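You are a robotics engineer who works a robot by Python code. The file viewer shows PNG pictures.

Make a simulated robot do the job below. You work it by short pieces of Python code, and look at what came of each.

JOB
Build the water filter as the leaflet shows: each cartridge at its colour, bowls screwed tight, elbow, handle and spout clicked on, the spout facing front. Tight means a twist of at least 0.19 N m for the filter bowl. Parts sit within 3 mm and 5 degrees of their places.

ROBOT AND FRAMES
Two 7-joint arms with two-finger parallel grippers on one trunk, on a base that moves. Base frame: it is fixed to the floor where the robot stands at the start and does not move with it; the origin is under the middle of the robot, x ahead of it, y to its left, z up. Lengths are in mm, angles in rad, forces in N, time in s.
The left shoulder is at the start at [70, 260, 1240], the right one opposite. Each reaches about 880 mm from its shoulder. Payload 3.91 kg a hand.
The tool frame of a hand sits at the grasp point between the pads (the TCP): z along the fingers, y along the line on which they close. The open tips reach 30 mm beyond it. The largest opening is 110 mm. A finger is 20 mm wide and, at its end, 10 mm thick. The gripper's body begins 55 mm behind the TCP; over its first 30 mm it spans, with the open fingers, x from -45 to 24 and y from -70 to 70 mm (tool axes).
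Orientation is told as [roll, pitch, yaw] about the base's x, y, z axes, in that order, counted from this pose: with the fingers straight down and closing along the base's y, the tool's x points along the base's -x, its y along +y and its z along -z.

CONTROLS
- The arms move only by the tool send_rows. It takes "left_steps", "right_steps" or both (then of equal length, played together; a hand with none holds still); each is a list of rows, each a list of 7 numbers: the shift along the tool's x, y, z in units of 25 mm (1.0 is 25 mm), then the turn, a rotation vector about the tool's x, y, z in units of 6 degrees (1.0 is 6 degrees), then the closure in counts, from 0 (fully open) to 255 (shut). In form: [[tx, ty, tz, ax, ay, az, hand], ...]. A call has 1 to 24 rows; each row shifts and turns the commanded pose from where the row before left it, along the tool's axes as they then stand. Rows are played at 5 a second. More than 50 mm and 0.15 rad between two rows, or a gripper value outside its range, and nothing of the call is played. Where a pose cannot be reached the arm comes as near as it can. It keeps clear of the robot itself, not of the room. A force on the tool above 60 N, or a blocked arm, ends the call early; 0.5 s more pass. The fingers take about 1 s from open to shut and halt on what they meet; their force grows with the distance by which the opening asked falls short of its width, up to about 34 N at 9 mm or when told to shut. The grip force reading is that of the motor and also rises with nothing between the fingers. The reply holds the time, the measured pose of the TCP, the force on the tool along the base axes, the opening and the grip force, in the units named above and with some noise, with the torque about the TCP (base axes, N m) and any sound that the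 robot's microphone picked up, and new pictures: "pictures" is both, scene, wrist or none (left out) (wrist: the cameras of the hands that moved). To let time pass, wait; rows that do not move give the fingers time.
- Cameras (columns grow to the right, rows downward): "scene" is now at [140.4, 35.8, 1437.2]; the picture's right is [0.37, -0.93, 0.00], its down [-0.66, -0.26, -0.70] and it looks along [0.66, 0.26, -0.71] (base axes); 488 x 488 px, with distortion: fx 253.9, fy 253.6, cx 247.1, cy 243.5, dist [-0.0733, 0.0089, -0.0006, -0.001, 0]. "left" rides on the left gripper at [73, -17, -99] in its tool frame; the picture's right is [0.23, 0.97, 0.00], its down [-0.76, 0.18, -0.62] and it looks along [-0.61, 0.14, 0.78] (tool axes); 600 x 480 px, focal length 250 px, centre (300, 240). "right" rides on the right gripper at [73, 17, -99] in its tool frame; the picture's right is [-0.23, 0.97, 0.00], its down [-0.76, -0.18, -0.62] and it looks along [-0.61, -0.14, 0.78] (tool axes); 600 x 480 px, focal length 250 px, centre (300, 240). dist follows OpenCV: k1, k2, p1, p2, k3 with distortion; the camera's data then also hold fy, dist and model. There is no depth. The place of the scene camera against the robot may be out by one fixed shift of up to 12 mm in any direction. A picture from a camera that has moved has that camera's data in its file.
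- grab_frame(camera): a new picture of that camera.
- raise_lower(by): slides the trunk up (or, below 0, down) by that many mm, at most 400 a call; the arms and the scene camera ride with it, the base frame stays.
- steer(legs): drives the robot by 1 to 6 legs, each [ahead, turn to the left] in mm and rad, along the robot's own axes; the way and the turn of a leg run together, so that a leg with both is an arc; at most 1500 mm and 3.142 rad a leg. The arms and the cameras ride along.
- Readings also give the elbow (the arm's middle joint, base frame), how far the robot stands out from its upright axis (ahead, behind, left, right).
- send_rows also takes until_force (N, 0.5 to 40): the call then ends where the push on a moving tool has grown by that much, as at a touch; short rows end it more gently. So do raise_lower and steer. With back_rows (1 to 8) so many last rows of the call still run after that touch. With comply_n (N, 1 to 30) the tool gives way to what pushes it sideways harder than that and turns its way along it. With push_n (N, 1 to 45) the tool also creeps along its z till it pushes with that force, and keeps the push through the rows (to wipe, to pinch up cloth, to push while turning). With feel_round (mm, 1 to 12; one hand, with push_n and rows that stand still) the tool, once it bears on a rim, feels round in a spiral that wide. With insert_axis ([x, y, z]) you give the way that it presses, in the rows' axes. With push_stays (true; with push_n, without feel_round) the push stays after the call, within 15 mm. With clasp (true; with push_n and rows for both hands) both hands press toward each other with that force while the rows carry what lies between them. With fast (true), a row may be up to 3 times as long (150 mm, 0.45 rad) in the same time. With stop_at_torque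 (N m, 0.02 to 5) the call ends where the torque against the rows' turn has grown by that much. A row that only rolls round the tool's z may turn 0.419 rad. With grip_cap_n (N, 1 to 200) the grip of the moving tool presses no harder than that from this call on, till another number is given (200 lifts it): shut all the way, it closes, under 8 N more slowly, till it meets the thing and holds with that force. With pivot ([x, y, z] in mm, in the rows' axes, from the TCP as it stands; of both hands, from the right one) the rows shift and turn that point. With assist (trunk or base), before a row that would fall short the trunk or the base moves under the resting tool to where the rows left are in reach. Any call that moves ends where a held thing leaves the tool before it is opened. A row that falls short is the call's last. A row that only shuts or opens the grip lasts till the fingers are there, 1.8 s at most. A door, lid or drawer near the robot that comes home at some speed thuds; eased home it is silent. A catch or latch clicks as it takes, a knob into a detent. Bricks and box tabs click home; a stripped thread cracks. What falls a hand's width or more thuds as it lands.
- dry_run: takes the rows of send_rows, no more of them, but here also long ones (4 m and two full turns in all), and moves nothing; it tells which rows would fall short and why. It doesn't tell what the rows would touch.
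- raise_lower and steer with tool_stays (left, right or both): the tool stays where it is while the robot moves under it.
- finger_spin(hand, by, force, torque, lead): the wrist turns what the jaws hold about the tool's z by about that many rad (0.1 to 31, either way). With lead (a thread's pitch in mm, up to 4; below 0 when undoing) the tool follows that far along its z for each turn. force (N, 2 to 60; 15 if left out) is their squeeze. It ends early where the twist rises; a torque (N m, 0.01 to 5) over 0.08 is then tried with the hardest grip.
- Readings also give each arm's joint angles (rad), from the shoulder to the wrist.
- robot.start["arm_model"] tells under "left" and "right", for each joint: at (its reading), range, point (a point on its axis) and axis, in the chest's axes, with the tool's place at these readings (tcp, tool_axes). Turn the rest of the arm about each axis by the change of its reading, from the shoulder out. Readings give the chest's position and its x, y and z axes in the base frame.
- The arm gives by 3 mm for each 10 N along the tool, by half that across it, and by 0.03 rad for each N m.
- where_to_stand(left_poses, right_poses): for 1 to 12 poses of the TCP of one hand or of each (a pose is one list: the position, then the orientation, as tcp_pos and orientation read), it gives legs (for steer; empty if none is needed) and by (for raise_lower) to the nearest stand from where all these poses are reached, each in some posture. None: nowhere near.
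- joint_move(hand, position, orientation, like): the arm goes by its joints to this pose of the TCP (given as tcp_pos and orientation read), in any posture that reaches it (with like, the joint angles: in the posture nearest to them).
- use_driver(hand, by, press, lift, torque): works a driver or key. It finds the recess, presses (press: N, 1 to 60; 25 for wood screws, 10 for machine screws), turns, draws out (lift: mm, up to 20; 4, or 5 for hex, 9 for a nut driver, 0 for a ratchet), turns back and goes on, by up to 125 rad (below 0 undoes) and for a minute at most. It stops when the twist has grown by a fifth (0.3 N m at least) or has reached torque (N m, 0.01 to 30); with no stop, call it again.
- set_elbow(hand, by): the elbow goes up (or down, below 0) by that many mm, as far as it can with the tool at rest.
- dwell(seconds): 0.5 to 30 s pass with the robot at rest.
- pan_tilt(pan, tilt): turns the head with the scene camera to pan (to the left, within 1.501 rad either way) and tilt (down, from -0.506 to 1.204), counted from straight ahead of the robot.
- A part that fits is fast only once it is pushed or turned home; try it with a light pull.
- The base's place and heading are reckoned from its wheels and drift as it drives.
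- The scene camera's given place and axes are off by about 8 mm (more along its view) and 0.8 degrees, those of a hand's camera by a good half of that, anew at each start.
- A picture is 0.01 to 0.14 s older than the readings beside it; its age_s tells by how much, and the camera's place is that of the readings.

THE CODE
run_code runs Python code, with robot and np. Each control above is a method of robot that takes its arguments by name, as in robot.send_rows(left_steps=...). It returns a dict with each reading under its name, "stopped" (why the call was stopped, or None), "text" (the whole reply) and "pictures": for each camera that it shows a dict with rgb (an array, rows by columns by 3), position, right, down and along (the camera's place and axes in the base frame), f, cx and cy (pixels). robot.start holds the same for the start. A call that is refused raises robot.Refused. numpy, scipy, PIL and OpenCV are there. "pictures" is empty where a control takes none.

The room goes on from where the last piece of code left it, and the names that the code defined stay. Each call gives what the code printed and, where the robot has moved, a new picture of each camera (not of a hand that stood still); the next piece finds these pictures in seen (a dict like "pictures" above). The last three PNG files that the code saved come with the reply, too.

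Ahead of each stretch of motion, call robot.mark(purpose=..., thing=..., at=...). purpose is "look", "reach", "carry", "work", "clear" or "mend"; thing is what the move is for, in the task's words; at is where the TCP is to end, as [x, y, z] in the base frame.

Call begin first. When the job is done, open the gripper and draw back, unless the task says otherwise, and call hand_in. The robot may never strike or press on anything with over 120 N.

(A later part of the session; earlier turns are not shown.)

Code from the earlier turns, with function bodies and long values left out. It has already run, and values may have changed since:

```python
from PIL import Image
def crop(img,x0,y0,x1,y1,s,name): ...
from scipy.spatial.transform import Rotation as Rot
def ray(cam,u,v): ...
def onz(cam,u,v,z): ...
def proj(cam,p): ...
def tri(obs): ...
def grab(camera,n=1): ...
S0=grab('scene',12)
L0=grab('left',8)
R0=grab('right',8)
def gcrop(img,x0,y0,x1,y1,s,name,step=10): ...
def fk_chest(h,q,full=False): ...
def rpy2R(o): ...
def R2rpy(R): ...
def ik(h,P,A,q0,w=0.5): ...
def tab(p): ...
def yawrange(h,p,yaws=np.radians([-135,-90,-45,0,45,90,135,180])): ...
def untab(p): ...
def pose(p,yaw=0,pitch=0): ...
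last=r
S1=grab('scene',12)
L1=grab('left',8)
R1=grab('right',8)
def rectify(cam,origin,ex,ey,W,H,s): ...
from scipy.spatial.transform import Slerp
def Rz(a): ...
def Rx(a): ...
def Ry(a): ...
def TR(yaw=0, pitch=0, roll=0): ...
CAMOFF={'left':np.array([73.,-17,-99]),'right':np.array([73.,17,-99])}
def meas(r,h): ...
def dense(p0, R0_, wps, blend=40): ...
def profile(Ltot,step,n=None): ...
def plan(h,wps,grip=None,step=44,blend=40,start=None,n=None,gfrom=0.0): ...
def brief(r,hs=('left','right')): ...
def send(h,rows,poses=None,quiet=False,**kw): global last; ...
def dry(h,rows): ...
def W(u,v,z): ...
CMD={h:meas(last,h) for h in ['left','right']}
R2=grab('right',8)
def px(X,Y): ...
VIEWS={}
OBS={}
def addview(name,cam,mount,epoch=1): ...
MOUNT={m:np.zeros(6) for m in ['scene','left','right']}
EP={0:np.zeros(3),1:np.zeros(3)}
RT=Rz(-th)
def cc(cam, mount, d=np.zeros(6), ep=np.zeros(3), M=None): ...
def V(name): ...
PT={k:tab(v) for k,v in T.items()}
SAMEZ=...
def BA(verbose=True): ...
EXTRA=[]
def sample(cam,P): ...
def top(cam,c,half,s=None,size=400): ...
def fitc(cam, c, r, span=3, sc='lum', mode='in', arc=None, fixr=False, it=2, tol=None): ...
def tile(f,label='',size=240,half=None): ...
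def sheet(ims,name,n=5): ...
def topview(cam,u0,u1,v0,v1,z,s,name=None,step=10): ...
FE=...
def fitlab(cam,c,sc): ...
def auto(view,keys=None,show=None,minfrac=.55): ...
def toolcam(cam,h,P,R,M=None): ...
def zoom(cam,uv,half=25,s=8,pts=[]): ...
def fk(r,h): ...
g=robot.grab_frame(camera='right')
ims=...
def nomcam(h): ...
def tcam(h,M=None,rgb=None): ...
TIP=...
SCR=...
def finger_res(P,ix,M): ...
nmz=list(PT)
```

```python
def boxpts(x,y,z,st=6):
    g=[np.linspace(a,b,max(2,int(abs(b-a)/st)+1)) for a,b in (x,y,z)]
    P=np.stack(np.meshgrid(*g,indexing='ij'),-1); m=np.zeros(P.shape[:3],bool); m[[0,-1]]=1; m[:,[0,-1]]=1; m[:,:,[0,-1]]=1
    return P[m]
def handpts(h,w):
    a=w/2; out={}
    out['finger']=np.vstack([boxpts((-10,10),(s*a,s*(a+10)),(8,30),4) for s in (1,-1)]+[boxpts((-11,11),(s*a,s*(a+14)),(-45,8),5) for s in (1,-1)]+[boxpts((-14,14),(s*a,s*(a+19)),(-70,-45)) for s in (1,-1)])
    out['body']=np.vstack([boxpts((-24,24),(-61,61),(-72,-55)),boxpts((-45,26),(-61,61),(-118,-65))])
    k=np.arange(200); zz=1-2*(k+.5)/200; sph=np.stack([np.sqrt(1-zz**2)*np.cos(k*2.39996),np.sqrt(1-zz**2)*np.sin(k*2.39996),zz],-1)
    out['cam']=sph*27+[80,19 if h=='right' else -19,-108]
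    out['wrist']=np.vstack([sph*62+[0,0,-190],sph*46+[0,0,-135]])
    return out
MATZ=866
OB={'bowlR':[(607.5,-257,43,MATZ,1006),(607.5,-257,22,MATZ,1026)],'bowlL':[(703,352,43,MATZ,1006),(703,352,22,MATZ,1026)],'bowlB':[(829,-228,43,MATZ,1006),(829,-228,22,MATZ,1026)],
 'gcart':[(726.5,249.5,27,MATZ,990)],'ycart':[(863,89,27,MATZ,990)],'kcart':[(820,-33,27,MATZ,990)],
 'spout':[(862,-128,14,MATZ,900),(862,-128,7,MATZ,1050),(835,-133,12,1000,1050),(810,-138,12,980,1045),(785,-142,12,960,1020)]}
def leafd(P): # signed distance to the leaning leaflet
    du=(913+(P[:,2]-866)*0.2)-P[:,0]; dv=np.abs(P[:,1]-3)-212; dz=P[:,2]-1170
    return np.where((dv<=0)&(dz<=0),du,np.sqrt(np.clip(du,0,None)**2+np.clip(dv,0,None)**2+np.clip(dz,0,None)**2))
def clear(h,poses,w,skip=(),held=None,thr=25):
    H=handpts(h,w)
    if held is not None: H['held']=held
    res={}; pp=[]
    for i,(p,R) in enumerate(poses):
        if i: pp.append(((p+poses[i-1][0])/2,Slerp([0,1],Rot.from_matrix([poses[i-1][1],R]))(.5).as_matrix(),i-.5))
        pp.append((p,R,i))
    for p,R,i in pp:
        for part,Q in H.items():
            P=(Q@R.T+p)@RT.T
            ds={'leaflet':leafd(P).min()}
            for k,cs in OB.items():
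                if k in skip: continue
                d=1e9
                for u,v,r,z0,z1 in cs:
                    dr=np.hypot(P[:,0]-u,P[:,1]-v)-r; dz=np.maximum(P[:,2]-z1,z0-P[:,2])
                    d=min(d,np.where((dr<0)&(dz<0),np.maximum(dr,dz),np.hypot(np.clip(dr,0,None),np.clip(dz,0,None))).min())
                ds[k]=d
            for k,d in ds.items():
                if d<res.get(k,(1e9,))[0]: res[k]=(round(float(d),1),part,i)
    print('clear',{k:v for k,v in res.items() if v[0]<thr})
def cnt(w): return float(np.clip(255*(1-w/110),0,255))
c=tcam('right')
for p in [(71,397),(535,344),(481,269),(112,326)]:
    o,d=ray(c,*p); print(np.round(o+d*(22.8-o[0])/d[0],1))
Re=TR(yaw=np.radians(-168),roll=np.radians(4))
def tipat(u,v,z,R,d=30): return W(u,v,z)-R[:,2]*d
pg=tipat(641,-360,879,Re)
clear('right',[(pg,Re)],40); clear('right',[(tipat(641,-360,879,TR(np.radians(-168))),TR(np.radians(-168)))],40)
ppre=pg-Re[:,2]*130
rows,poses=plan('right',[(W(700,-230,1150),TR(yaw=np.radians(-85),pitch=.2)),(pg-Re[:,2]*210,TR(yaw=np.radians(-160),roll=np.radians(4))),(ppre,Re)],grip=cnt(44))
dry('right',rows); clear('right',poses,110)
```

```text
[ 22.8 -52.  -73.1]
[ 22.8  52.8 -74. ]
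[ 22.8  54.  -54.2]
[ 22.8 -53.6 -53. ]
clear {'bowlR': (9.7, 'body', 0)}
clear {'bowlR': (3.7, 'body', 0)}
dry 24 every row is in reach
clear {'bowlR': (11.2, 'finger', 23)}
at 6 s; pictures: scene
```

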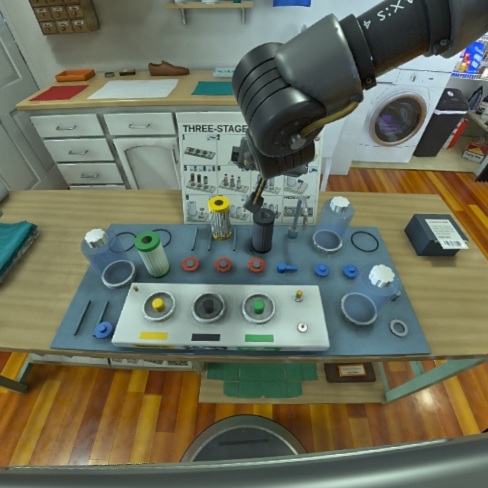

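```python
s1=V('S1'); Ph,Rh=meas(dict(right_tcp_pos=[608.1,212.4,1201.1],right_orientation=[0,0,0.369]),'right')
for p in [(199.5,128),(290.3,128)]:
    o,d=ray(s1,*p); o=Rh.T@(untab(o)-Ph); d=Rh.T@untab(d); print('body edge',np.round(o+d*(22-o[0])/d[0],1))
for p in [(210,203),(279,201)]:
    o,d=ray(s1,*p); o=Rh.T@(untab(o)-Ph); d=Rh.T@untab(d); print('tip',np.round(o+d*(30-o[2])/d[2],1))
Re=TR(yaw=np.radians(-168),roll=np.radians(2))
pg=tipat(641,-360,879,Re); ppre=pg-Re[:,2]*115
rows,poses=plan('right',[(W(700,-230,1150),TR(yaw=np.radians(-85),pitch=.2)),(pg-Re[:,2]*210,TR(yaw=np.radians(-160),roll=np.radians(2))),(ppre,Re)],grip=cnt(44),gfrom=.2,n=24)
print(np.abs(np.array(rows)[:,:6]).max(0), np.linalg.norm(np.array(rows)[:,3:6],axis=1).max()*np.radians(6))
clear('right',poses,44)
robot.mark(purpose='reach',thing='elbow',at=list(map(float,pg)))
r=send('right',rows,poses)
LOG=[]
def handpose(cam,h):
    n=nomcam(h); An=np.array([n['right'],n['down'],n['along']]).T; A=np.array([cam['right'],cam['down'],cam['along']]).T
    U,_,Vt=np.linalg.svd(A@An.T); R=U@Vt
    return np.array(cam['position'])-R@CAMOFF[h],R
def look(h,name,n=6,ep=None):
    c=grab(h,n); addview(name,c,h,EPOCH if ep is None else ep)
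    if h!='scene':
        P,R=handpose(c,h); Pm,Rm=meas(last,h); Pf,Rf=fk(last,h); Pc,Rc=CMD[h]
        VIEWS[name].update(P=P,R=R,Pm=Pm,Pc=Pc,Rc=Rc,Pf=Pf)
        print(name,'cam-cmd',np.round(tab(P-Pc),1),np.round(RT@Rot.from_matrix(R@Rc.T).as_rotvec()*1e3,1),'read-cmd',np.round(tab(Pm-Pc),1),'fk-cmd',np.round(tab(Pf-Pc),1))
    return c
EPOCH=1
R3=look('right','R3'); S3=look('scene','S3')
ims=auto('R3')+auto('S3'); sheet(ims,'a.png',8)
```

```text
body edge [ 22.   52.5 -98.5]
body edge [ 22.  -53.9 -96.4]
tip [ 2.  54.2 30. ]
tip [  2.6 -55.2  30. ]
[0.62549127 0.7776929  1.74576227 0.48064972 0.45140459 1.26851972] 0.13467679202775878
clear {}
t 11.7 stopped: None
right tab [ 640.7 -365.4 1022.4] rpy [-0.033, 0.005, -2.619] F [-0.1, 0.0, 0.8] M [-0.02, 0.02, 0.01] w 44.3 g 0.1 q [2.196, 1.002, -2.299, 2.101, -1.223, 0.204, -0.71]
  >> right joints allow a turn about the tool's z of: [3.665, -2.269]
  err [-0.3 -0.3 -1.5] [-0.002  0.001  0.003]
R3 cam-cmd [ 2.1 -0.2 -1.3] [0.1 2.  4.6] read-cmd [-0.3 -0.3 -1.5] fk-cmd [-0.1 -0.1 -1.7]
R3 {}
S3 {'or1': [-0.82, -0.47, 39.32, 0.7], 'or3': [-1.38, -0.93, 39.32, 1.0], 'red1': [-0.55, -0.41, 23.53, 1.0], 'red2': [-0.67, -0.46, 23.52, 1.0], 'red3': [-0.86, -0.37, 23.5, 1.0], 'gcart': [-0.89, -0.77, 12.26, 1.0], 'ycart': [-1.07, -0.95, 12.15, 1.0], 'ysock': [-0.86, -0.29, 31.9, 0.98], 'ksock': [-1.09, -0.37, 31.9, 1.0], 'gsock': [-1.17, -0.34, 31.97, 1.0], 'ylab': [-0.9, -0.0, 15.3, 59.5], 'klab': [-1.4, -0.7, 15.4, 59.4], 'glab': [-1.5, -0.6, 15.0, 59.2]}
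at 12 s; pictures: scene, right, a.png
```

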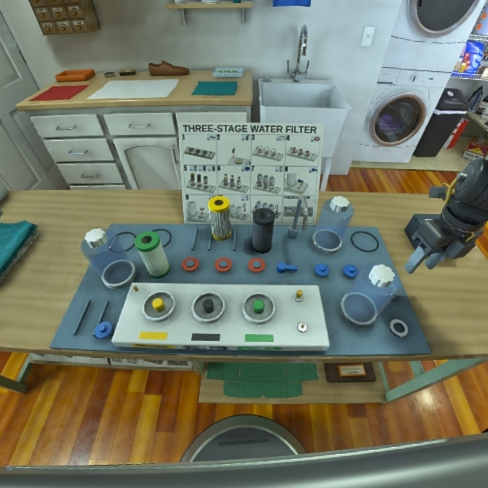

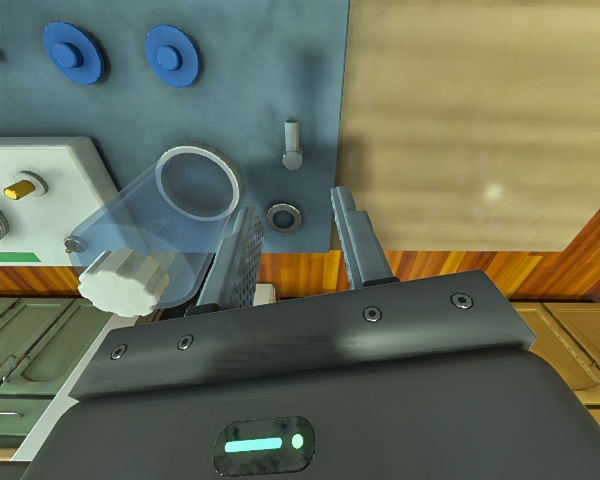

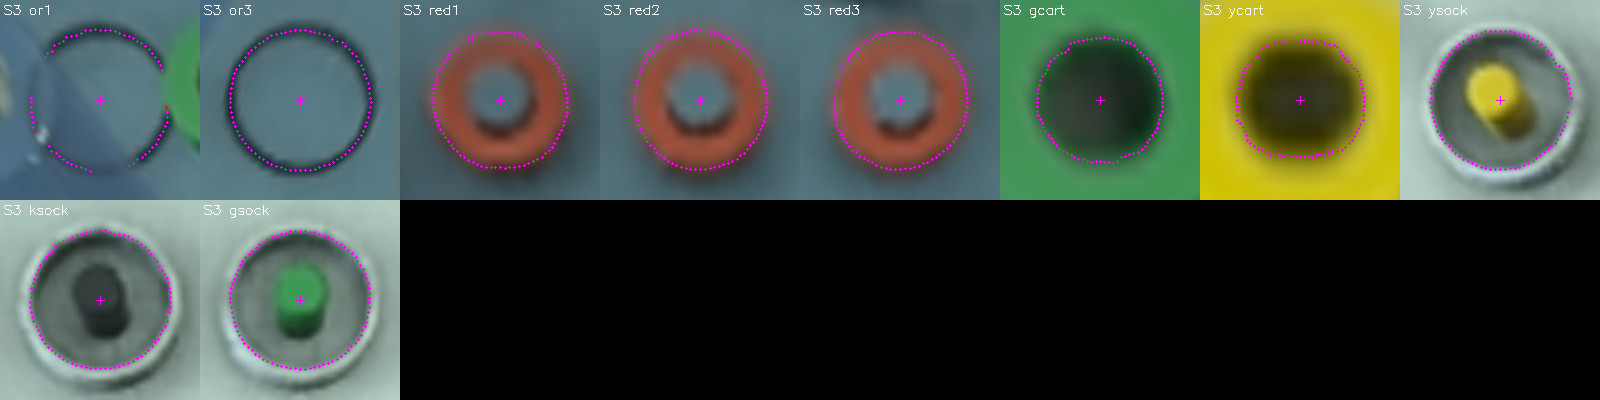

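```python
sheet([zoom(R3,(292,145),32,10),zoom(R3,(28,186),32,10),zoom(R3,(172,56),40,8),zoom(R3,(283,218),32,10)],'a.png',2)
topview(V('R3'),490,770,-420,-80,880,4,'b.png')
```

```text
at 12 s; pictures: a.png, b.png
```

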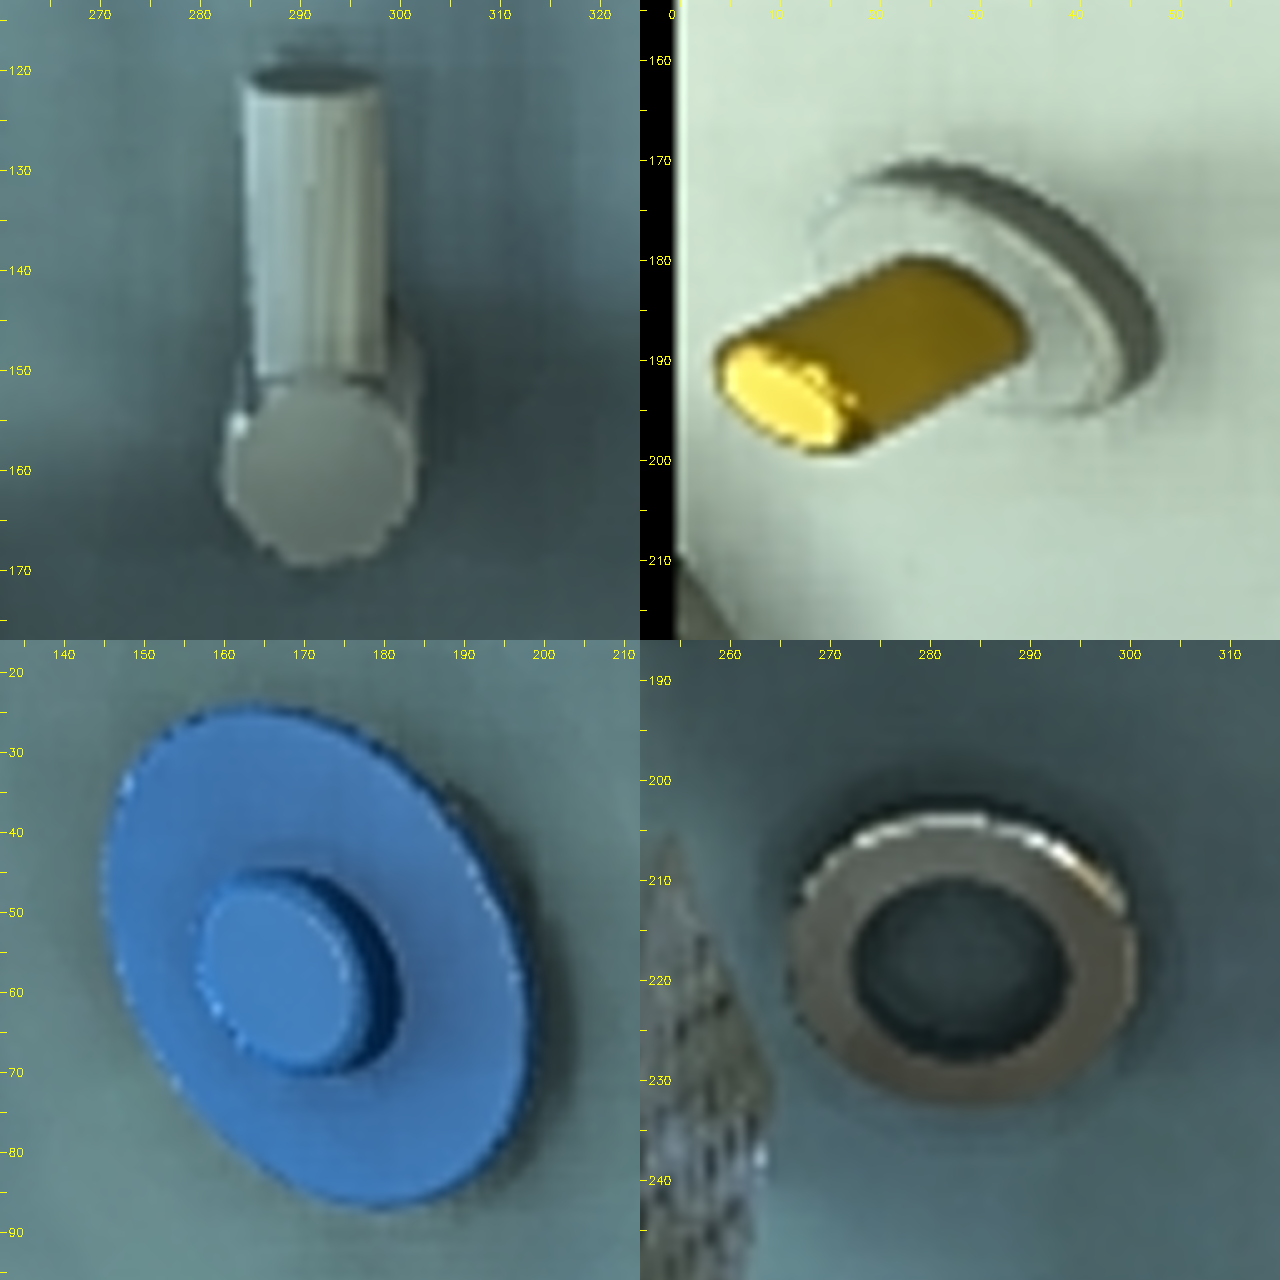

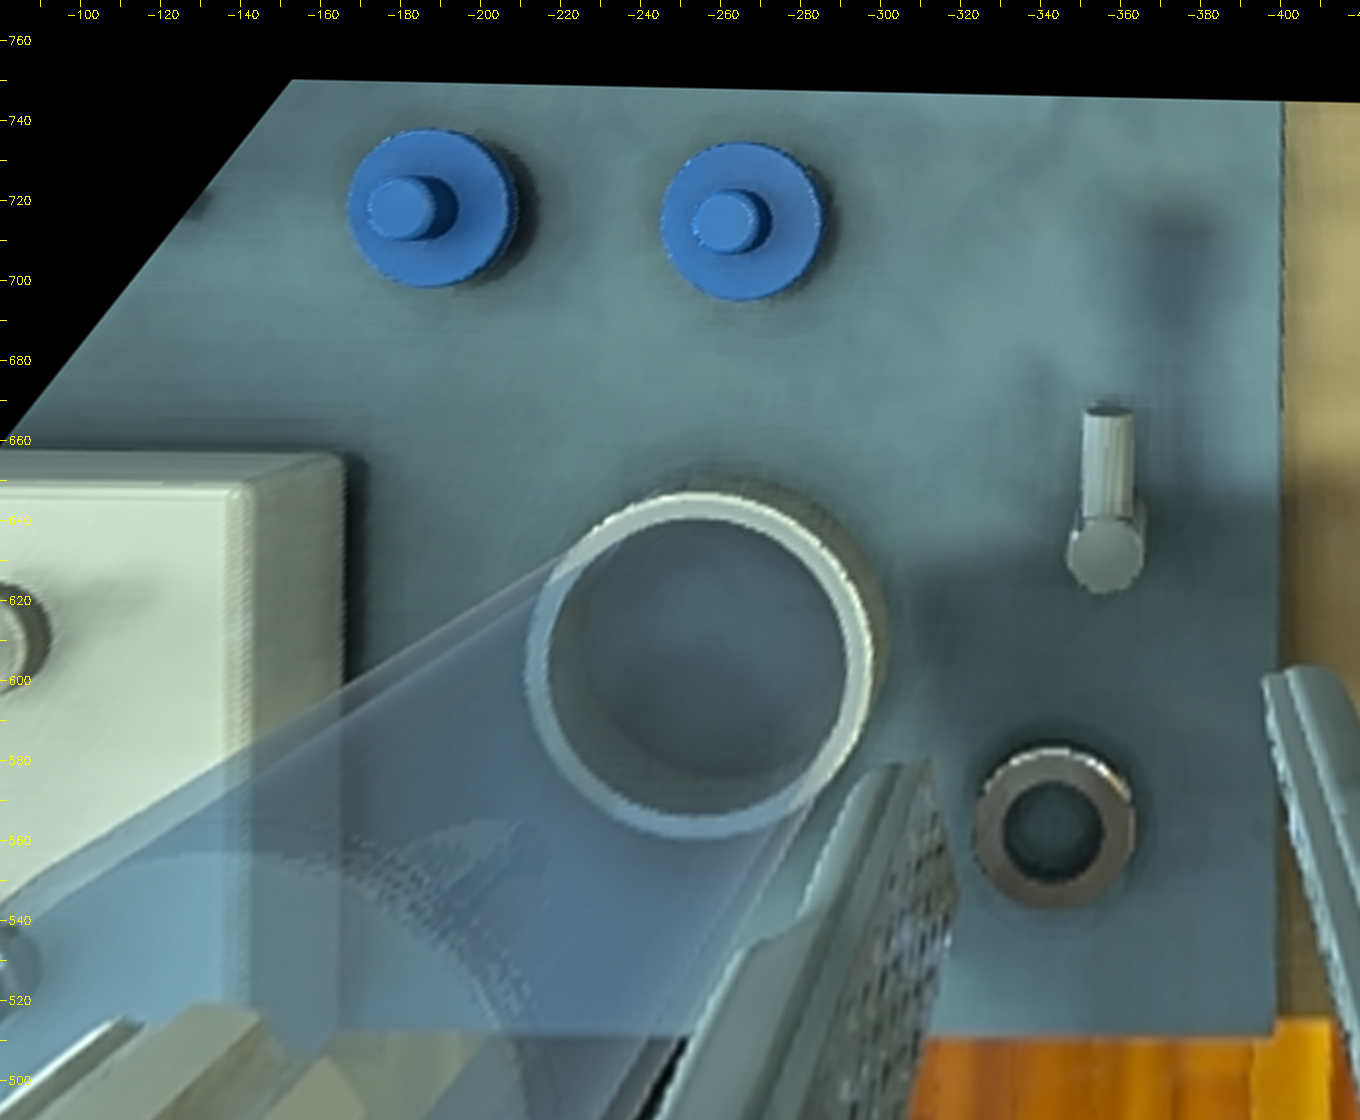

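```python
PT.update(cap2d=np.array([718.5,-187,880.]),cap3d=np.array([715,-265.5,880.]),cap1d=np.array([549.3,337.2,880.]),collar=np.array([561,-343,873.]),bowlRr=np.array([606,-256,882.]),bowlLr=np.array([703,352,882.]),bowlBr=np.array([829,-228,882.]),elbow=np.array([640,-359,895.]))
FE.update(cap2d=dict(r=20,sc='blue'),cap3d=dict(r=20,sc='blue'),cap1d=dict(r=20,sc='blue'),collar=dict(r=12.5,sc='lum',mode='out'),bowlRr=dict(r=37.5,sc='lum',mode='out'),bowlLr=dict(r=37.5,sc='lum',mode='out',span=4))
SAMEZ+= [['cap1d','cap2d','cap3d'],['bowlRr','bowlLr','bowlBr']]
for k in list(OBS):
    if k[1] in ('ring','bowlR_top','bowlL_top','cap1','cap2'): del OBS[k]
OBS[('R3','spoutpeg')]=(10.3,193.8,.5); OBS[('R3','elbow')]=(291.9,160.1,.3); OBS[('R0','elbow')]=(269.1,255.4,.3); OBS[('S0','elbow')]=(379.6,260.4,.5);OBS[('S1','elbow')]=(398,292.6,.5)
OBS[('R3','mat_FR')]=(*proj(V('R3'),[511,-398.3,880]),.7)
ims=[]
for v in VIEWS: ims+=auto(v,['cap1d','cap2d','cap3d','collar','bowlRr','bowlLr'])
sheet(ims,'a.png',8); BA(2)
```

```text
S0 {'cap1d': [-0.79, -0.88, 20.55, 1.0], 'cap2d': [0.88, -0.4, 19.91, 1.0], 'bowlRr': [0.85, -0.82, 36.59, 1.0], 'bowlLr': [3.1, 1.14, 36.01, 1.0]}
L0 {'cap1d': [-0.06, -0.45, 20.11, 1.0], 'cap2d': [1.67, 0.02, 20.54, 0.86], 'cap3d': [2.08, -0.02, 20.19, 0.73], 'bowlLr': [3.37, 0.86, 36.96, 0.93]}
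R0 {'cap2d': [1.44, -0.94, 20.19, 1.0], 'cap3d': [2.3, -0.01, 19.7, 0.69], 'collar': [-1.86, -0.29, 13.11, 1.0], 'bowlRr': [1.54, -1.04, 37.05, 1.0]}
S1 {'cap1d': [0.03, -0.75, 20.39, 1.0], 'cap2d': [1.64, -0.55, 19.74, 1.0], 'cap3d': [1.45, 0.78, 19.85, 1.0], 'collar': [-2.29, 0.19, 13.14, 1.0], 'bowlRr': [1.04, -0.52, 36.95, 1.0], 'bowlLr': [3.52, 1.15, 36.49, 1.0]}
L1 {'cap1d': [-0.34, 0.21, 20.75, 0.7], 'bowlLr': [3.72, 0.7, 37.07, 0.8]}
R1 {'cap2d': [1.44, -0.48, 20.45, 0.94], 'cap3d': [1.7, 0.25, 20.25, 0.97], 'collar': [-1.95, 0.92, 12.97, 0.83], 'bowlRr': [1.03, -0.74, 37.04, 1.0], 'bowlLr': [3.2, 1.4, 36.99, 1.0]}
R3 {'cap2d': [-0.33, -0.03, 20.13, 0.94], 'cap3d': [-0.12, 0.18, 20.11, 1.0], 'collar': [-3.68, 0.74, 13.05, 1.0], 'bowlRr': [-1.78, 0.83, 37.12, 1.0]}
S3 {'cap1d': [-0.84, -0.99, 20.29, 1.0], 'cap2d': [0.25, -1.28, 19.85, 1.0], 'cap3d': [0.05, -0.38, 19.66, 1.0], 'collar': [-4.2, -0.56, 12.81, 1.0], 'bowlRr': [-0.58, -1.41, 36.99, 1.0], 'bowlLr': [2.64, 0.72, 36.52, 1.0]}
scene [ 1.2  4.5 -1. ] [ 0.0012 -0.0064 -0.0134]
left [ 3.3 -1.1  1.1] [ 0.0004 -0.0016  0.0074]
right [ 1.6 -3.7 -2.7] [0.0043 0.0071 0.0122]
EP {0: array([ 0.074,  1.336, -0.002])}
S0 30 rms 0.41 d [-1.4 -1.2  0.4] [-0.  -0.2 -0.8] []
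L0 25 rms 0.27 d [0.1 0.2 0.4] [-0.5 -0.8  0.6] []
R0 20 rms 0.40 d [-0.  -0.1 -0.1] [-0.4 -0.2 -0.1] [('mat_FR', np.float64(1.0))]
S1 25 rms 0.59 d [ 0.6  0.5 -0.4] [-0.   0.   1.1] [('mat_FL', np.float64(1.9)), ('mat_FR', np.float64(1.3)), ('elbow', np.float64(1.0))]
L1 11 rms 0.32 d [ 0.1 -0.2 -0.3] [-0.6  0.3 -0.3] []
R1 24 rms 0.28 d [-0.2  0.2 -0. ] [ 0.4  0.6 -0.4] []
R3 7 rms 0.19 d [ 0.1 -0.  -0. ] [-0.2 -0.4  0. ] []
S3 19 rms 0.11 d [ 0.6  0.4 -0.3] [-0.1  0.   0.6] []
base_FL [511.9 296.9 902.1] [1.  1.1 1.4]
base_BL [661.  295.7 902.1] [1.  0.9 1.4]
base_BR [ 655.7 -160.4  902.1] [0.9 1.  1.4]
base_FR [ 508.7 -158.9  902.1] [0.7 0.9 1.4]
ypeg [593.8 210.4 924.8] [0.8 0.8 1.2]
kpeg [593.   97.7 924.8] [0.8 0.7 1.3]
gpeg [591.6 -14.1 924.8] [0.7 0.7 1.3]
spoutpeg [ 622.  -106.6  926.3] [0.7 0.7 1.2]
handlepeg [ 548.1 -107.2  916.1] [0.7 0.9 1.6]
elbowpeg [638.5 276.9 915.6] [1.1 1.1 2.3]
mat_FL [508.4 458.2 862.8] [1.1 1.1 1.6]
mat_FR [ 497.5 -400.1  862.8] [1.1 1.1 1.6]
gcart [725.6 249.5 989. ] [0.7 0.7 1.1]
ycart [861.5  89.  989. ] [1.  0.6 1.2]
red1 [738.6 165.9 877.2] [0.8 0.6 1.3]
red2 [737.5  76.1 877.2] [0.8 0.6 1.3]
or1 [823.9 384.6 869. ] [1.2 1.  1.5]
or2 [837.2 281.  869. ] [1.5 1.1 1.5]
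or3 [ 830.9 -342.5  869. ] [1.1 1.2 1.5]
red3 [736.7 -13.7 877.2] [0.8 0.6 1.3]
ylab [528.7 210.3 903.4] [0.7 0.7 1.1]
klab [527.4  98.4 903.4] [0.6 0.6 1.1]
glab [526.3 -13.5 903.3] [0.6 0.5 1.1]
ysock [594.6 209.6 917.1] [0.7 0.7 1.1]
ksock [593.4  97.7 917.1] [0.6 0.5 1.1]
gsock [592.2 -14.2 917.1] [0.5 0.5 1.1]
_tip [ 9.7 29.9 55.1] [0.1 0.5 0.3]
_scr [22.7 45.5 25. ] [0.5 0.4 0.2]
_scr2 [-62.5 -62.5  -0. ] [0.7 0.7 1. ]
_oleft [-0.3 -0.2 -0.3] [0.6 0.6 0.6]
_oright [0.2 0.2 0.2] [0.5 0.5 0.6]
cap2d [ 718.9 -187.1  879.9] [0.6 0.6 1.2]
cap3d [ 715.6 -265.3  879.8] [0.6 0.6 1.2]
cap1d [548.4 336.8 879.8] [0.8 0.8 1.2]
collar [ 557.9 -342.5  872.7] [0.6 0.6 1.2]
bowlRr [ 605.6 -255.9  883.1] [0.6 0.5 1.2]
bowlLr [704.9 352.8 883.1] [0.9 0.8 1.2]
elbow [ 638.2 -357.7  896.2] [0.7 0.7 1.3]
at 12 s; pictures: a.png
```

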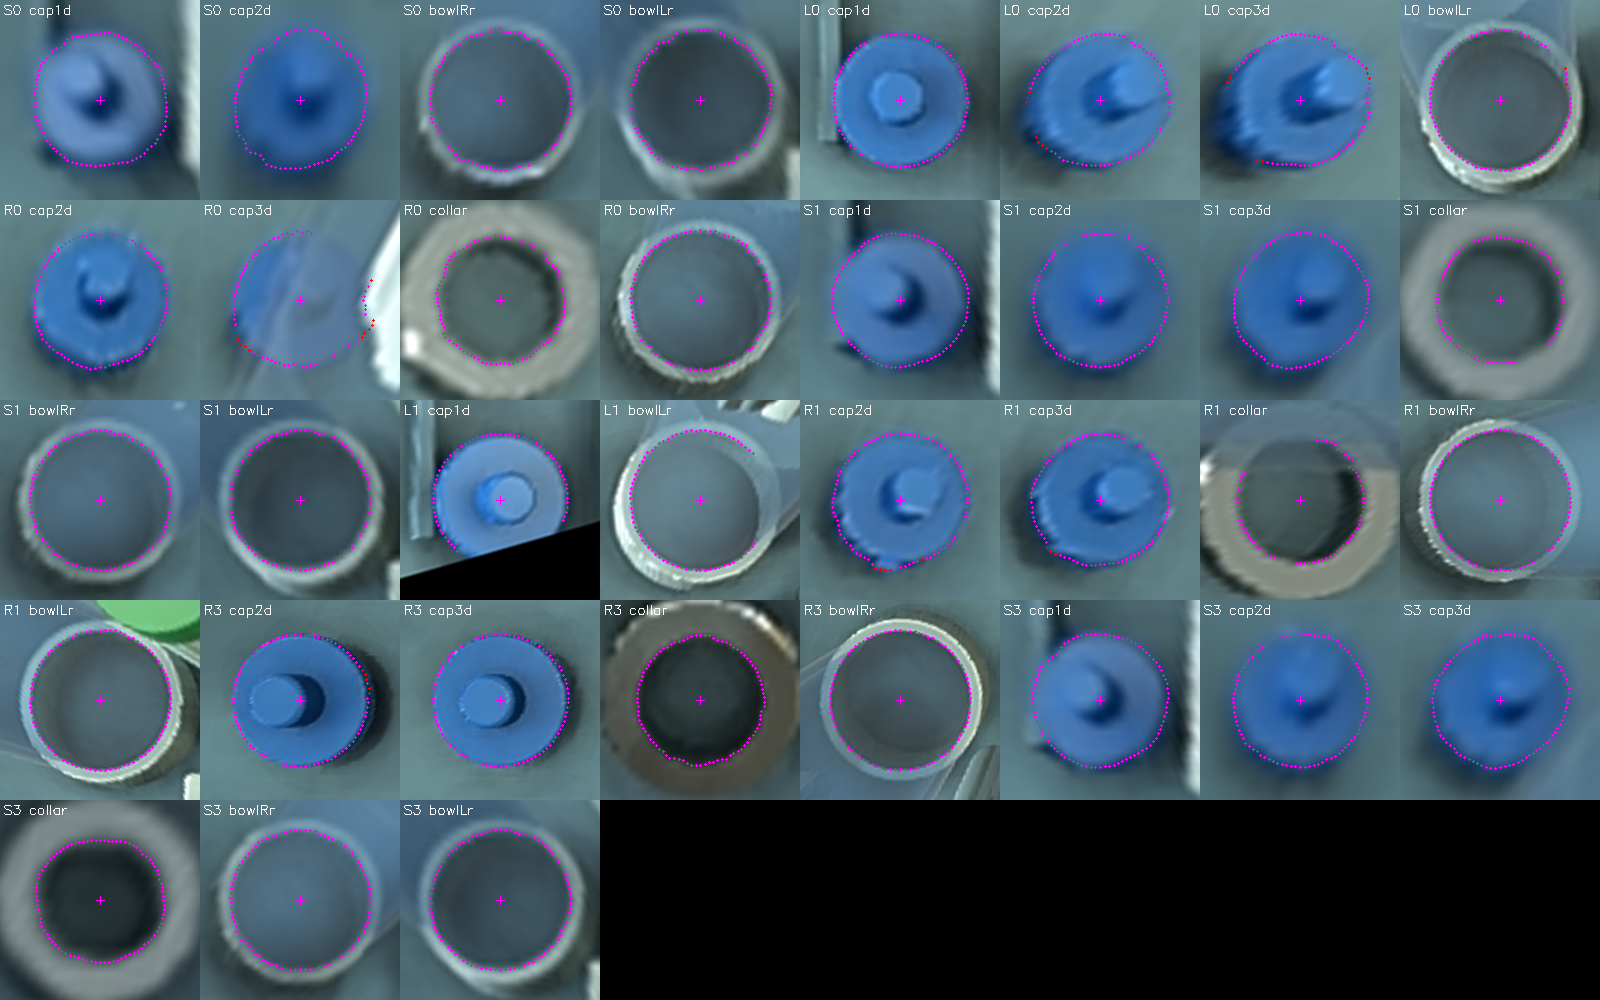

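```python
OB['bowlR']=[(605.6,-255.9,42,MATZ,1006),(605.6,-255.9,22,MATZ,1026)]; OB['bowlL']=[(705,352.8,42,MATZ,1006),(705,352.8,22,MATZ,1026)]
_hp=handpts
def handpts(h,w):
    o=_hp(h,w); o['body']=np.vstack([boxpts((-24,24),(-55,55),(-72,-55)),boxpts((-45,26),(-56,56),(-118,-65))]); return o
e=onz(V('R3'),291.4,120.8,889.5); print(e, np.degrees(np.arctan2(*(e-PT['elbow'])[[1,0]])))
def sync(h,name=None):
    c=robot.grab_frame(camera=h)['pictures'][h]; CMD[h]=handpose(c,h); return CMD[h]
sync('right')
Re=TR(yaw=np.radians(-170)); pg=tipat(*PT['elbow'][:2],879,Re)
rows,poses=plan('right',[(pg+[0,0,45],Re),(pg,Re)],step=30)
dry('right',rows); clear('right',poses,44)
r=send('right',rows,poses)
R4=look('right','R4')
def mark(cam,pts,uv=None,half=60,s=6):
    pp=np.atleast_2d(proj(cam,pts)); return zoom(cam,pp.mean(0) if uv is None else uv,half,s,pp)
def circ(c,r,n=24): a=np.linspace(0,2*np.pi,n,endpoint=False); return np.array(c)+np.stack([r*np.cos(a),r*np.sin(a),0*a],-1)
Image.fromarray(mark(V('R4'),circ(PT['elbow'],9.1),half=80)).save('a.png')
```

```text
[ 670.15337826 -358.10550612  889.5       ] -0.6684069971654967
dry 5 every row is in reach
clear {'bowlR': (8.0, 'body', 4)}
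t 13.2 stopped: None
right tab [ 635.7 -359.3  908.8] rpy [0.003, 0.002, -2.662] F [-0.2, 0.2, 0.1] M [-0.03, -0.02, -0.02] w 44.3 g 0.0 q [1.782, 0.997, -2.159, 2.044, -1.155, -0.082, -0.686]
  >> right joints allow a turn about the tool's z of: [3.665, -2.269]
  err [-2.5 -1.6 -0.2] [-0.002 -0.003 -0.005]
R4 cam-cmd [-0.2 -2.1 -0.2] [-4.7 -0.5 -6.4] read-cmd [-2.5 -1.6 -0.2] fk-cmd [-3.2 -1.1 -1.4]
at 13 s; pictures: scene, right, a.png
```

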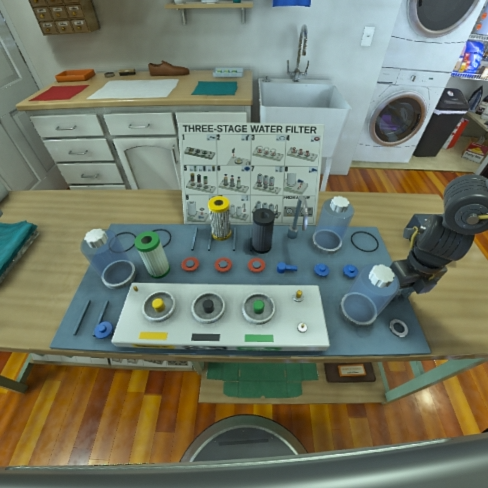

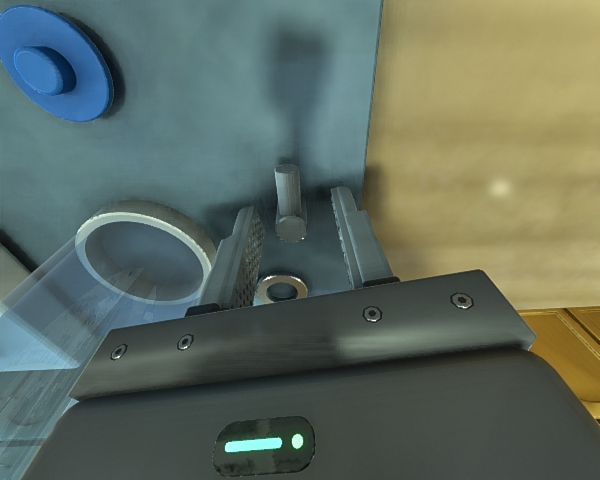

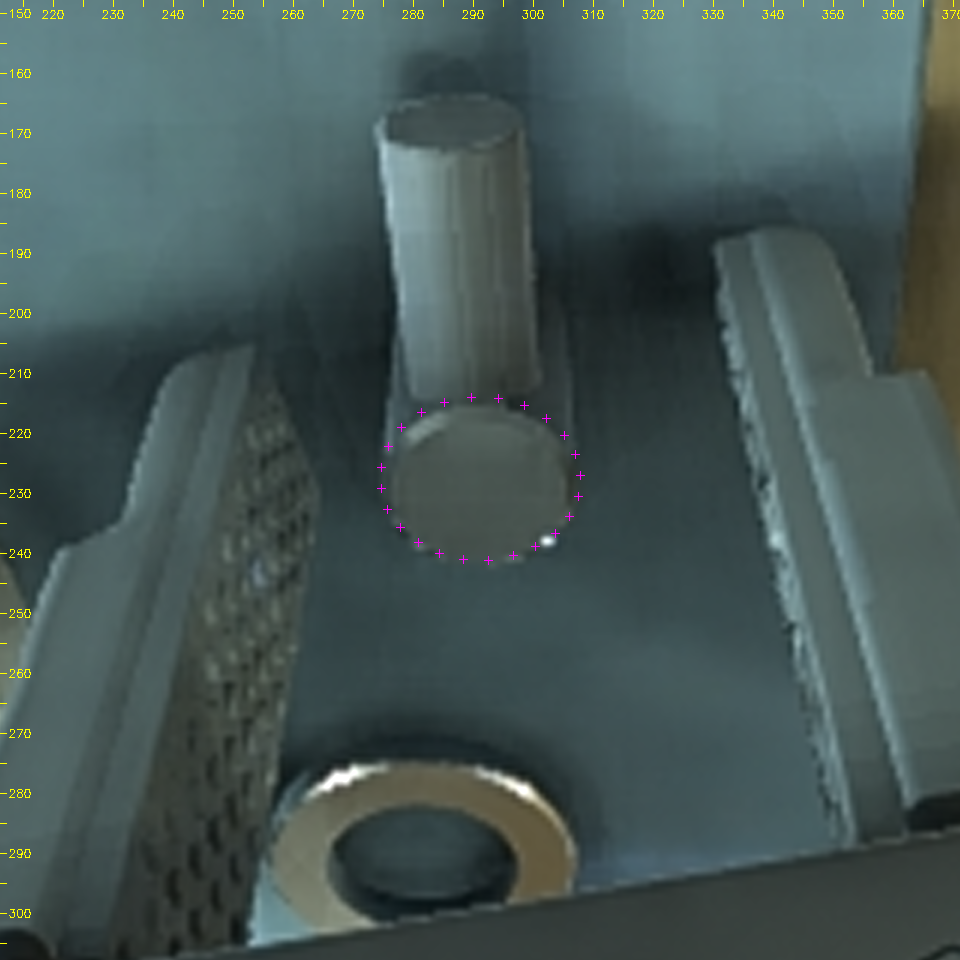

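```python
OBS[('R4','elbow')]=(291.2,228.4,.4)
auto('R4',['cap3d','collar','bowlRr']); BA(1); print(PT['elbow'])
P,R=sync('right')
pg=tipat(*PT['elbow'][:2],879,R)
rows,poses=plan('right',[(pg,R)],grip=cnt(26),n=1)
rows+=[[0,0,0,0,0,0,255]]
r=send('right',rows,poses)
R5=look('right','R5')
Image.fromarray(mark(V('R5'),circ(PT['elbow'],9.1),half=80)).save('a.png')
```

```text
R4 {'cap3d': [-0.26, 0.14, 20.16, 0.69], 'collar': [-0.68, 0.14, 13.02, 0.78], 'bowlRr': [-0.49, -0.05, 37.0, 0.98]}
scene [ 1.2  4.5 -1.1] [ 0.0013 -0.0063 -0.0133]
left [ 3.2 -1.1  1. ] [ 0.0003 -0.0017  0.0074]
right [ 1.6 -3.8 -2.7] [0.0041 0.0071 0.0122]
EP {0: array([ 0.074,  1.328, -0.002])}
S0 30 rms 0.41 d [-1.4 -1.1  0.4] [ 0.  -0.2 -0.8] []
L0 25 rms 0.27 d [0.1 0.2 0.4] [-0.5 -0.8  0.6] []
R0 20 rms 0.40 d [-0.  -0.1 -0.1] [-0.3 -0.2 -0.1] [('mat_FR', np.float64(1.0))]
S1 25 rms 0.59 d [ 0.6  0.5 -0.4] [-0.   0.   1.1] [('mat_FL', np.float64(1.9)), ('mat_FR', np.float64(1.3)), ('elbow', np.float64(1.1))]
L1 11 rms 0.32 d [ 0.  -0.2 -0.3] [-0.7  0.3 -0.3] []
R1 24 rms 0.28 d [-0.2  0.2  0. ] [ 0.4  0.7 -0.4] []
R3 7 rms 0.18 d [ 0. -0.  0.] [-0.2 -0.1  0.2] []
S3 19 rms 0.11 d [ 0.6  0.4 -0.2] [-0.2  0.   0.6] []
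R4 4 rms 0.10 d [ 0.1  0.  -0.1] [ 0.  -0.2 -0.3] []
[ 638.15899706 -357.66187456  896.1035452 ]
t 14.0 stopped: None
right tab [ 637.9 -356.3  909.1] rpy [-0.004, 0.003, -2.664] F [-0.5, -0.5, -0.5] M [0.0, 0.02, 0.0] w 16.5 g 33.9 q [1.784, 0.997, -2.154, 2.044, -1.154, -0.075, -0.684]
  >> right joints allow a turn about the tool's z of: [3.665, -2.269]
  err [-0.2  1.2  0.1] [ 0.009  0.001 -0.001]
R5 cam-cmd [ 0.4 -0.4 -0.7] [11.4 -0.3  0.3] read-cmd [-0.2  1.2  0.1] fk-cmd [-2.   0.6  0.5]
at 14 s; pictures: scene, right, a.png
```

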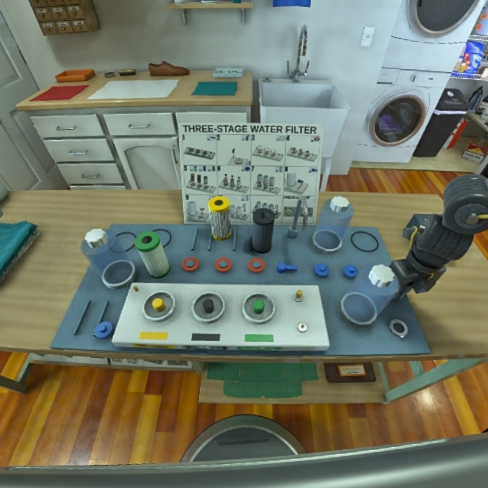

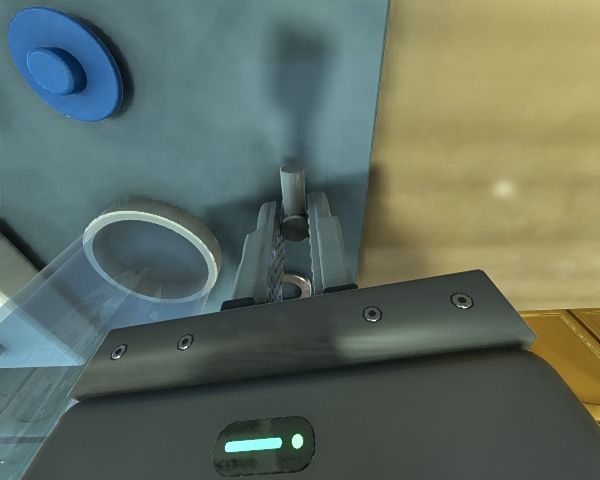

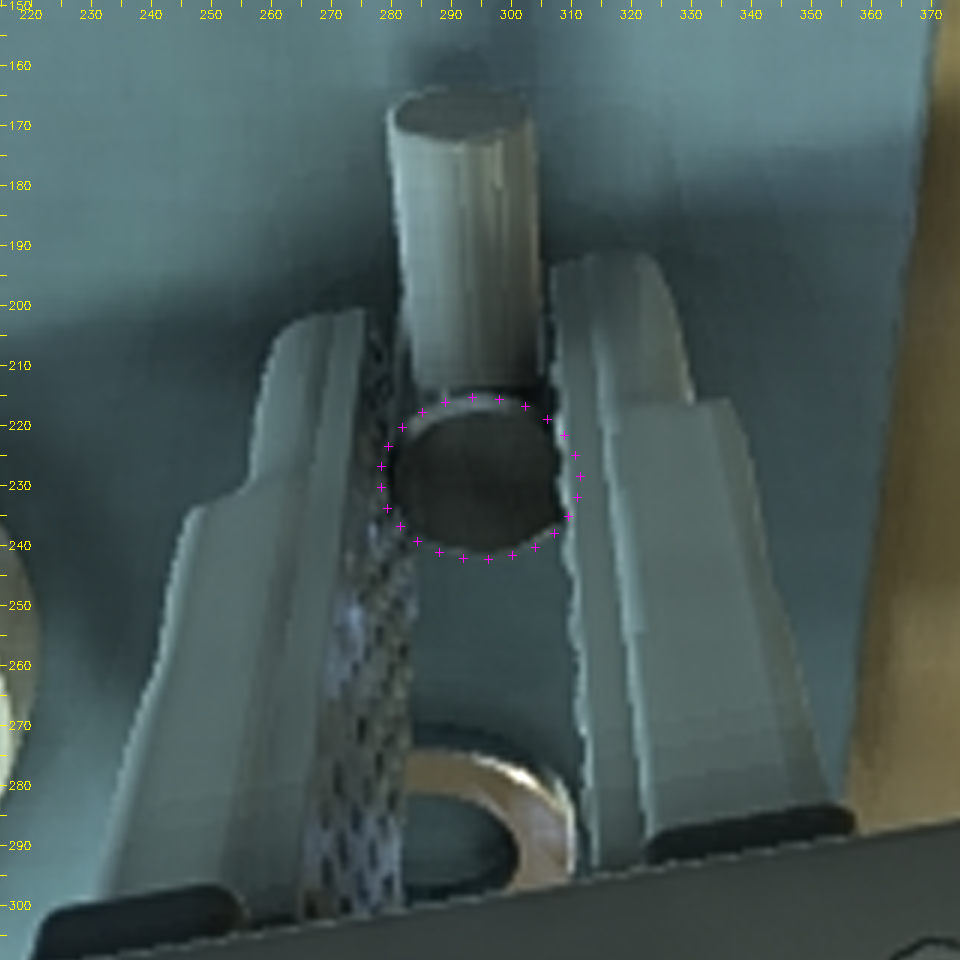

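```python
tc=tcam('right')
o,d=ray(tc,294.8,228.3); ztop=CMD['right'][0][2]-896.1
P,R=sync('right'); ztop=(R.T@(W(*PT['elbow'])-P)); print('pre-grasp in tool',ztop)
et=o+d*(ztop[2]-o[2])/d[2]; print('top',et)
o,d=ray(tc,291.7,168); ea=o+d*(ztop[2]+6.6-o[2])/d[2]; print('arm end',ea,np.degrees(np.arctan2((ea-et)[1],(ea-et)[0])))
BYAW=np.arctan2(-(PT['ysock']-PT['gsock'])[0],(PT['ysock']-PT['gsock'])[1]); print('base yaw',BYAW,np.degrees(BYAW))
ELB=et+[0,0,30]  # foot of the sleeve, tool frame
ayaw=np.arctan2((ea-et)[1],(ea-et)[0])
Rp=TR(yaw=BYAW+np.pi+ayaw); print('arm dir',np.degrees(np.arctan2(*(RT@Rp@(ea-et))[[1,0]])))
peg=PT['elbowpeg'].copy()
o0=np.array([*last['robot x, y, heading'][:2],0])
for D in (0.2,0.3,0.4):
    Z=Rz(-D); un=lambda p:Z@(p-o0)+o0
    wp=[(P+[0,0,200],R),(un(W(peg[0],peg[1],1060)-Rp@ELB),Z@Rp),(un(W(peg[0],peg[1],900)-Rp@ELB),Z@Rp)]
    rows,poses=plan('right',wp,n=24); print(D); dry('right',rows)
```

```text
pre-grasp in tool [-0.39586893 -0.25844217 12.17691657]
top [ 0.39107014 -0.12652596 12.17691657]
arm end [31.22550949  6.07094295 18.77691657] 11.364561373733851
base yaw -0.010841637106278968 -0.6211800492022116
arm dir -0.6211800492022188
0.2
dry 24 right hand would fall short: row 19 (row 19: the arm would meet the robot's body; short by 9.0 mm and 0.0 rad; no clear posture reaches the last pose from here; it does with the base 100.0 mm ahead and 0.0 to the left; it does with the tool turned by [0.244, 0.07, 0.0] rad about the base axes; with assist the robot looks for a place from which the rows are in reach)
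0.3
dry 24 every row is in reach
0.4
dry 24 every row is in reach
at 14 s; pictures: scene
```

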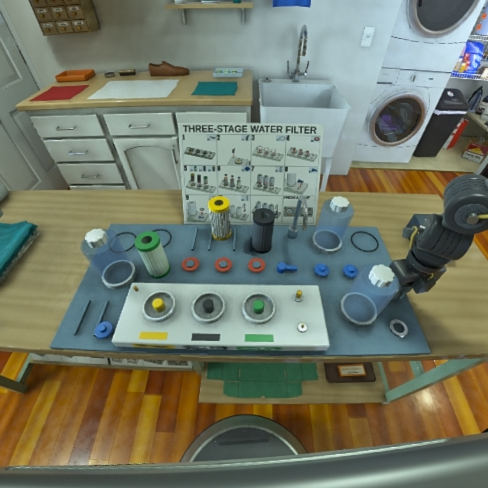

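```python
D=0.36; Z=Rz(-D); un=lambda p:Z@(p-o0)+o0
wp=[(P+[0,0,195],R),(un(W(peg[0],peg[1],1040)-Rp@ELB),Z@Rp)]
rows,poses=plan('right',wp,step=46,blend=50)
held=np.vstack([circ(ELB,9,8),[ea]])
dry('right',rows); clear('right',poses,17,held=held)
robot.mark(purpose='carry',thing='elbow',at=list(map(float,W(peg[0],peg[1],903)-Rp@ELB)))
r=send('right',rows,poses)
r=robot.steer(legs=[[0,D]]); last=r; brief(r); print(r['robot x, y, heading'])
EPOCH=2; EP[2]=np.zeros(3)
```

```text
dry 16 every row is in reach
clear {'bowlR': (8.6, 'body', 0)}
t 17.7 stopped: None
right tab [ 702.2  109.2 1084.1] rpy [0.007, 0.004, -3.005] F [-0.9, 0.1, -0.4] M [0.02, -0.01, 0.01] w 16.5 g 34.0 q [2.053, -0.239, -1.99, 1.3, -1.178, 0.588, 0.216]
  >> right joints allow a turn about the tool's z of: [2.793, -2.094]
  err [0.9 8.4 1.9] [-0.006 -0.005 -0.001]
t 19.8 stopped: None
left tab [ 417.1  600.6 1195.2] rpy [0.0, 0.002, 0.726] F [0.6, -0.3, -1.1] M [0.01, 0.02, 0.02] w 110.1 g 0.0 q [-0.391, 2.402, 0.414, 1.868, -1.185, 0.675, 2.347]
right tab [ 634.2  283.5 1084.6] rpy [0.005, 0.004, -2.644] F [0.5, -0.2, -0.1] M [0.03, -0.05, 0.02] w 16.5 g 34.2 q [2.053, -0.237, -1.99, 1.3, -1.178, 0.588, 0.215]
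[177.1, 69.1, 0.731]
at 20 s; pictures: scene, right, left
```

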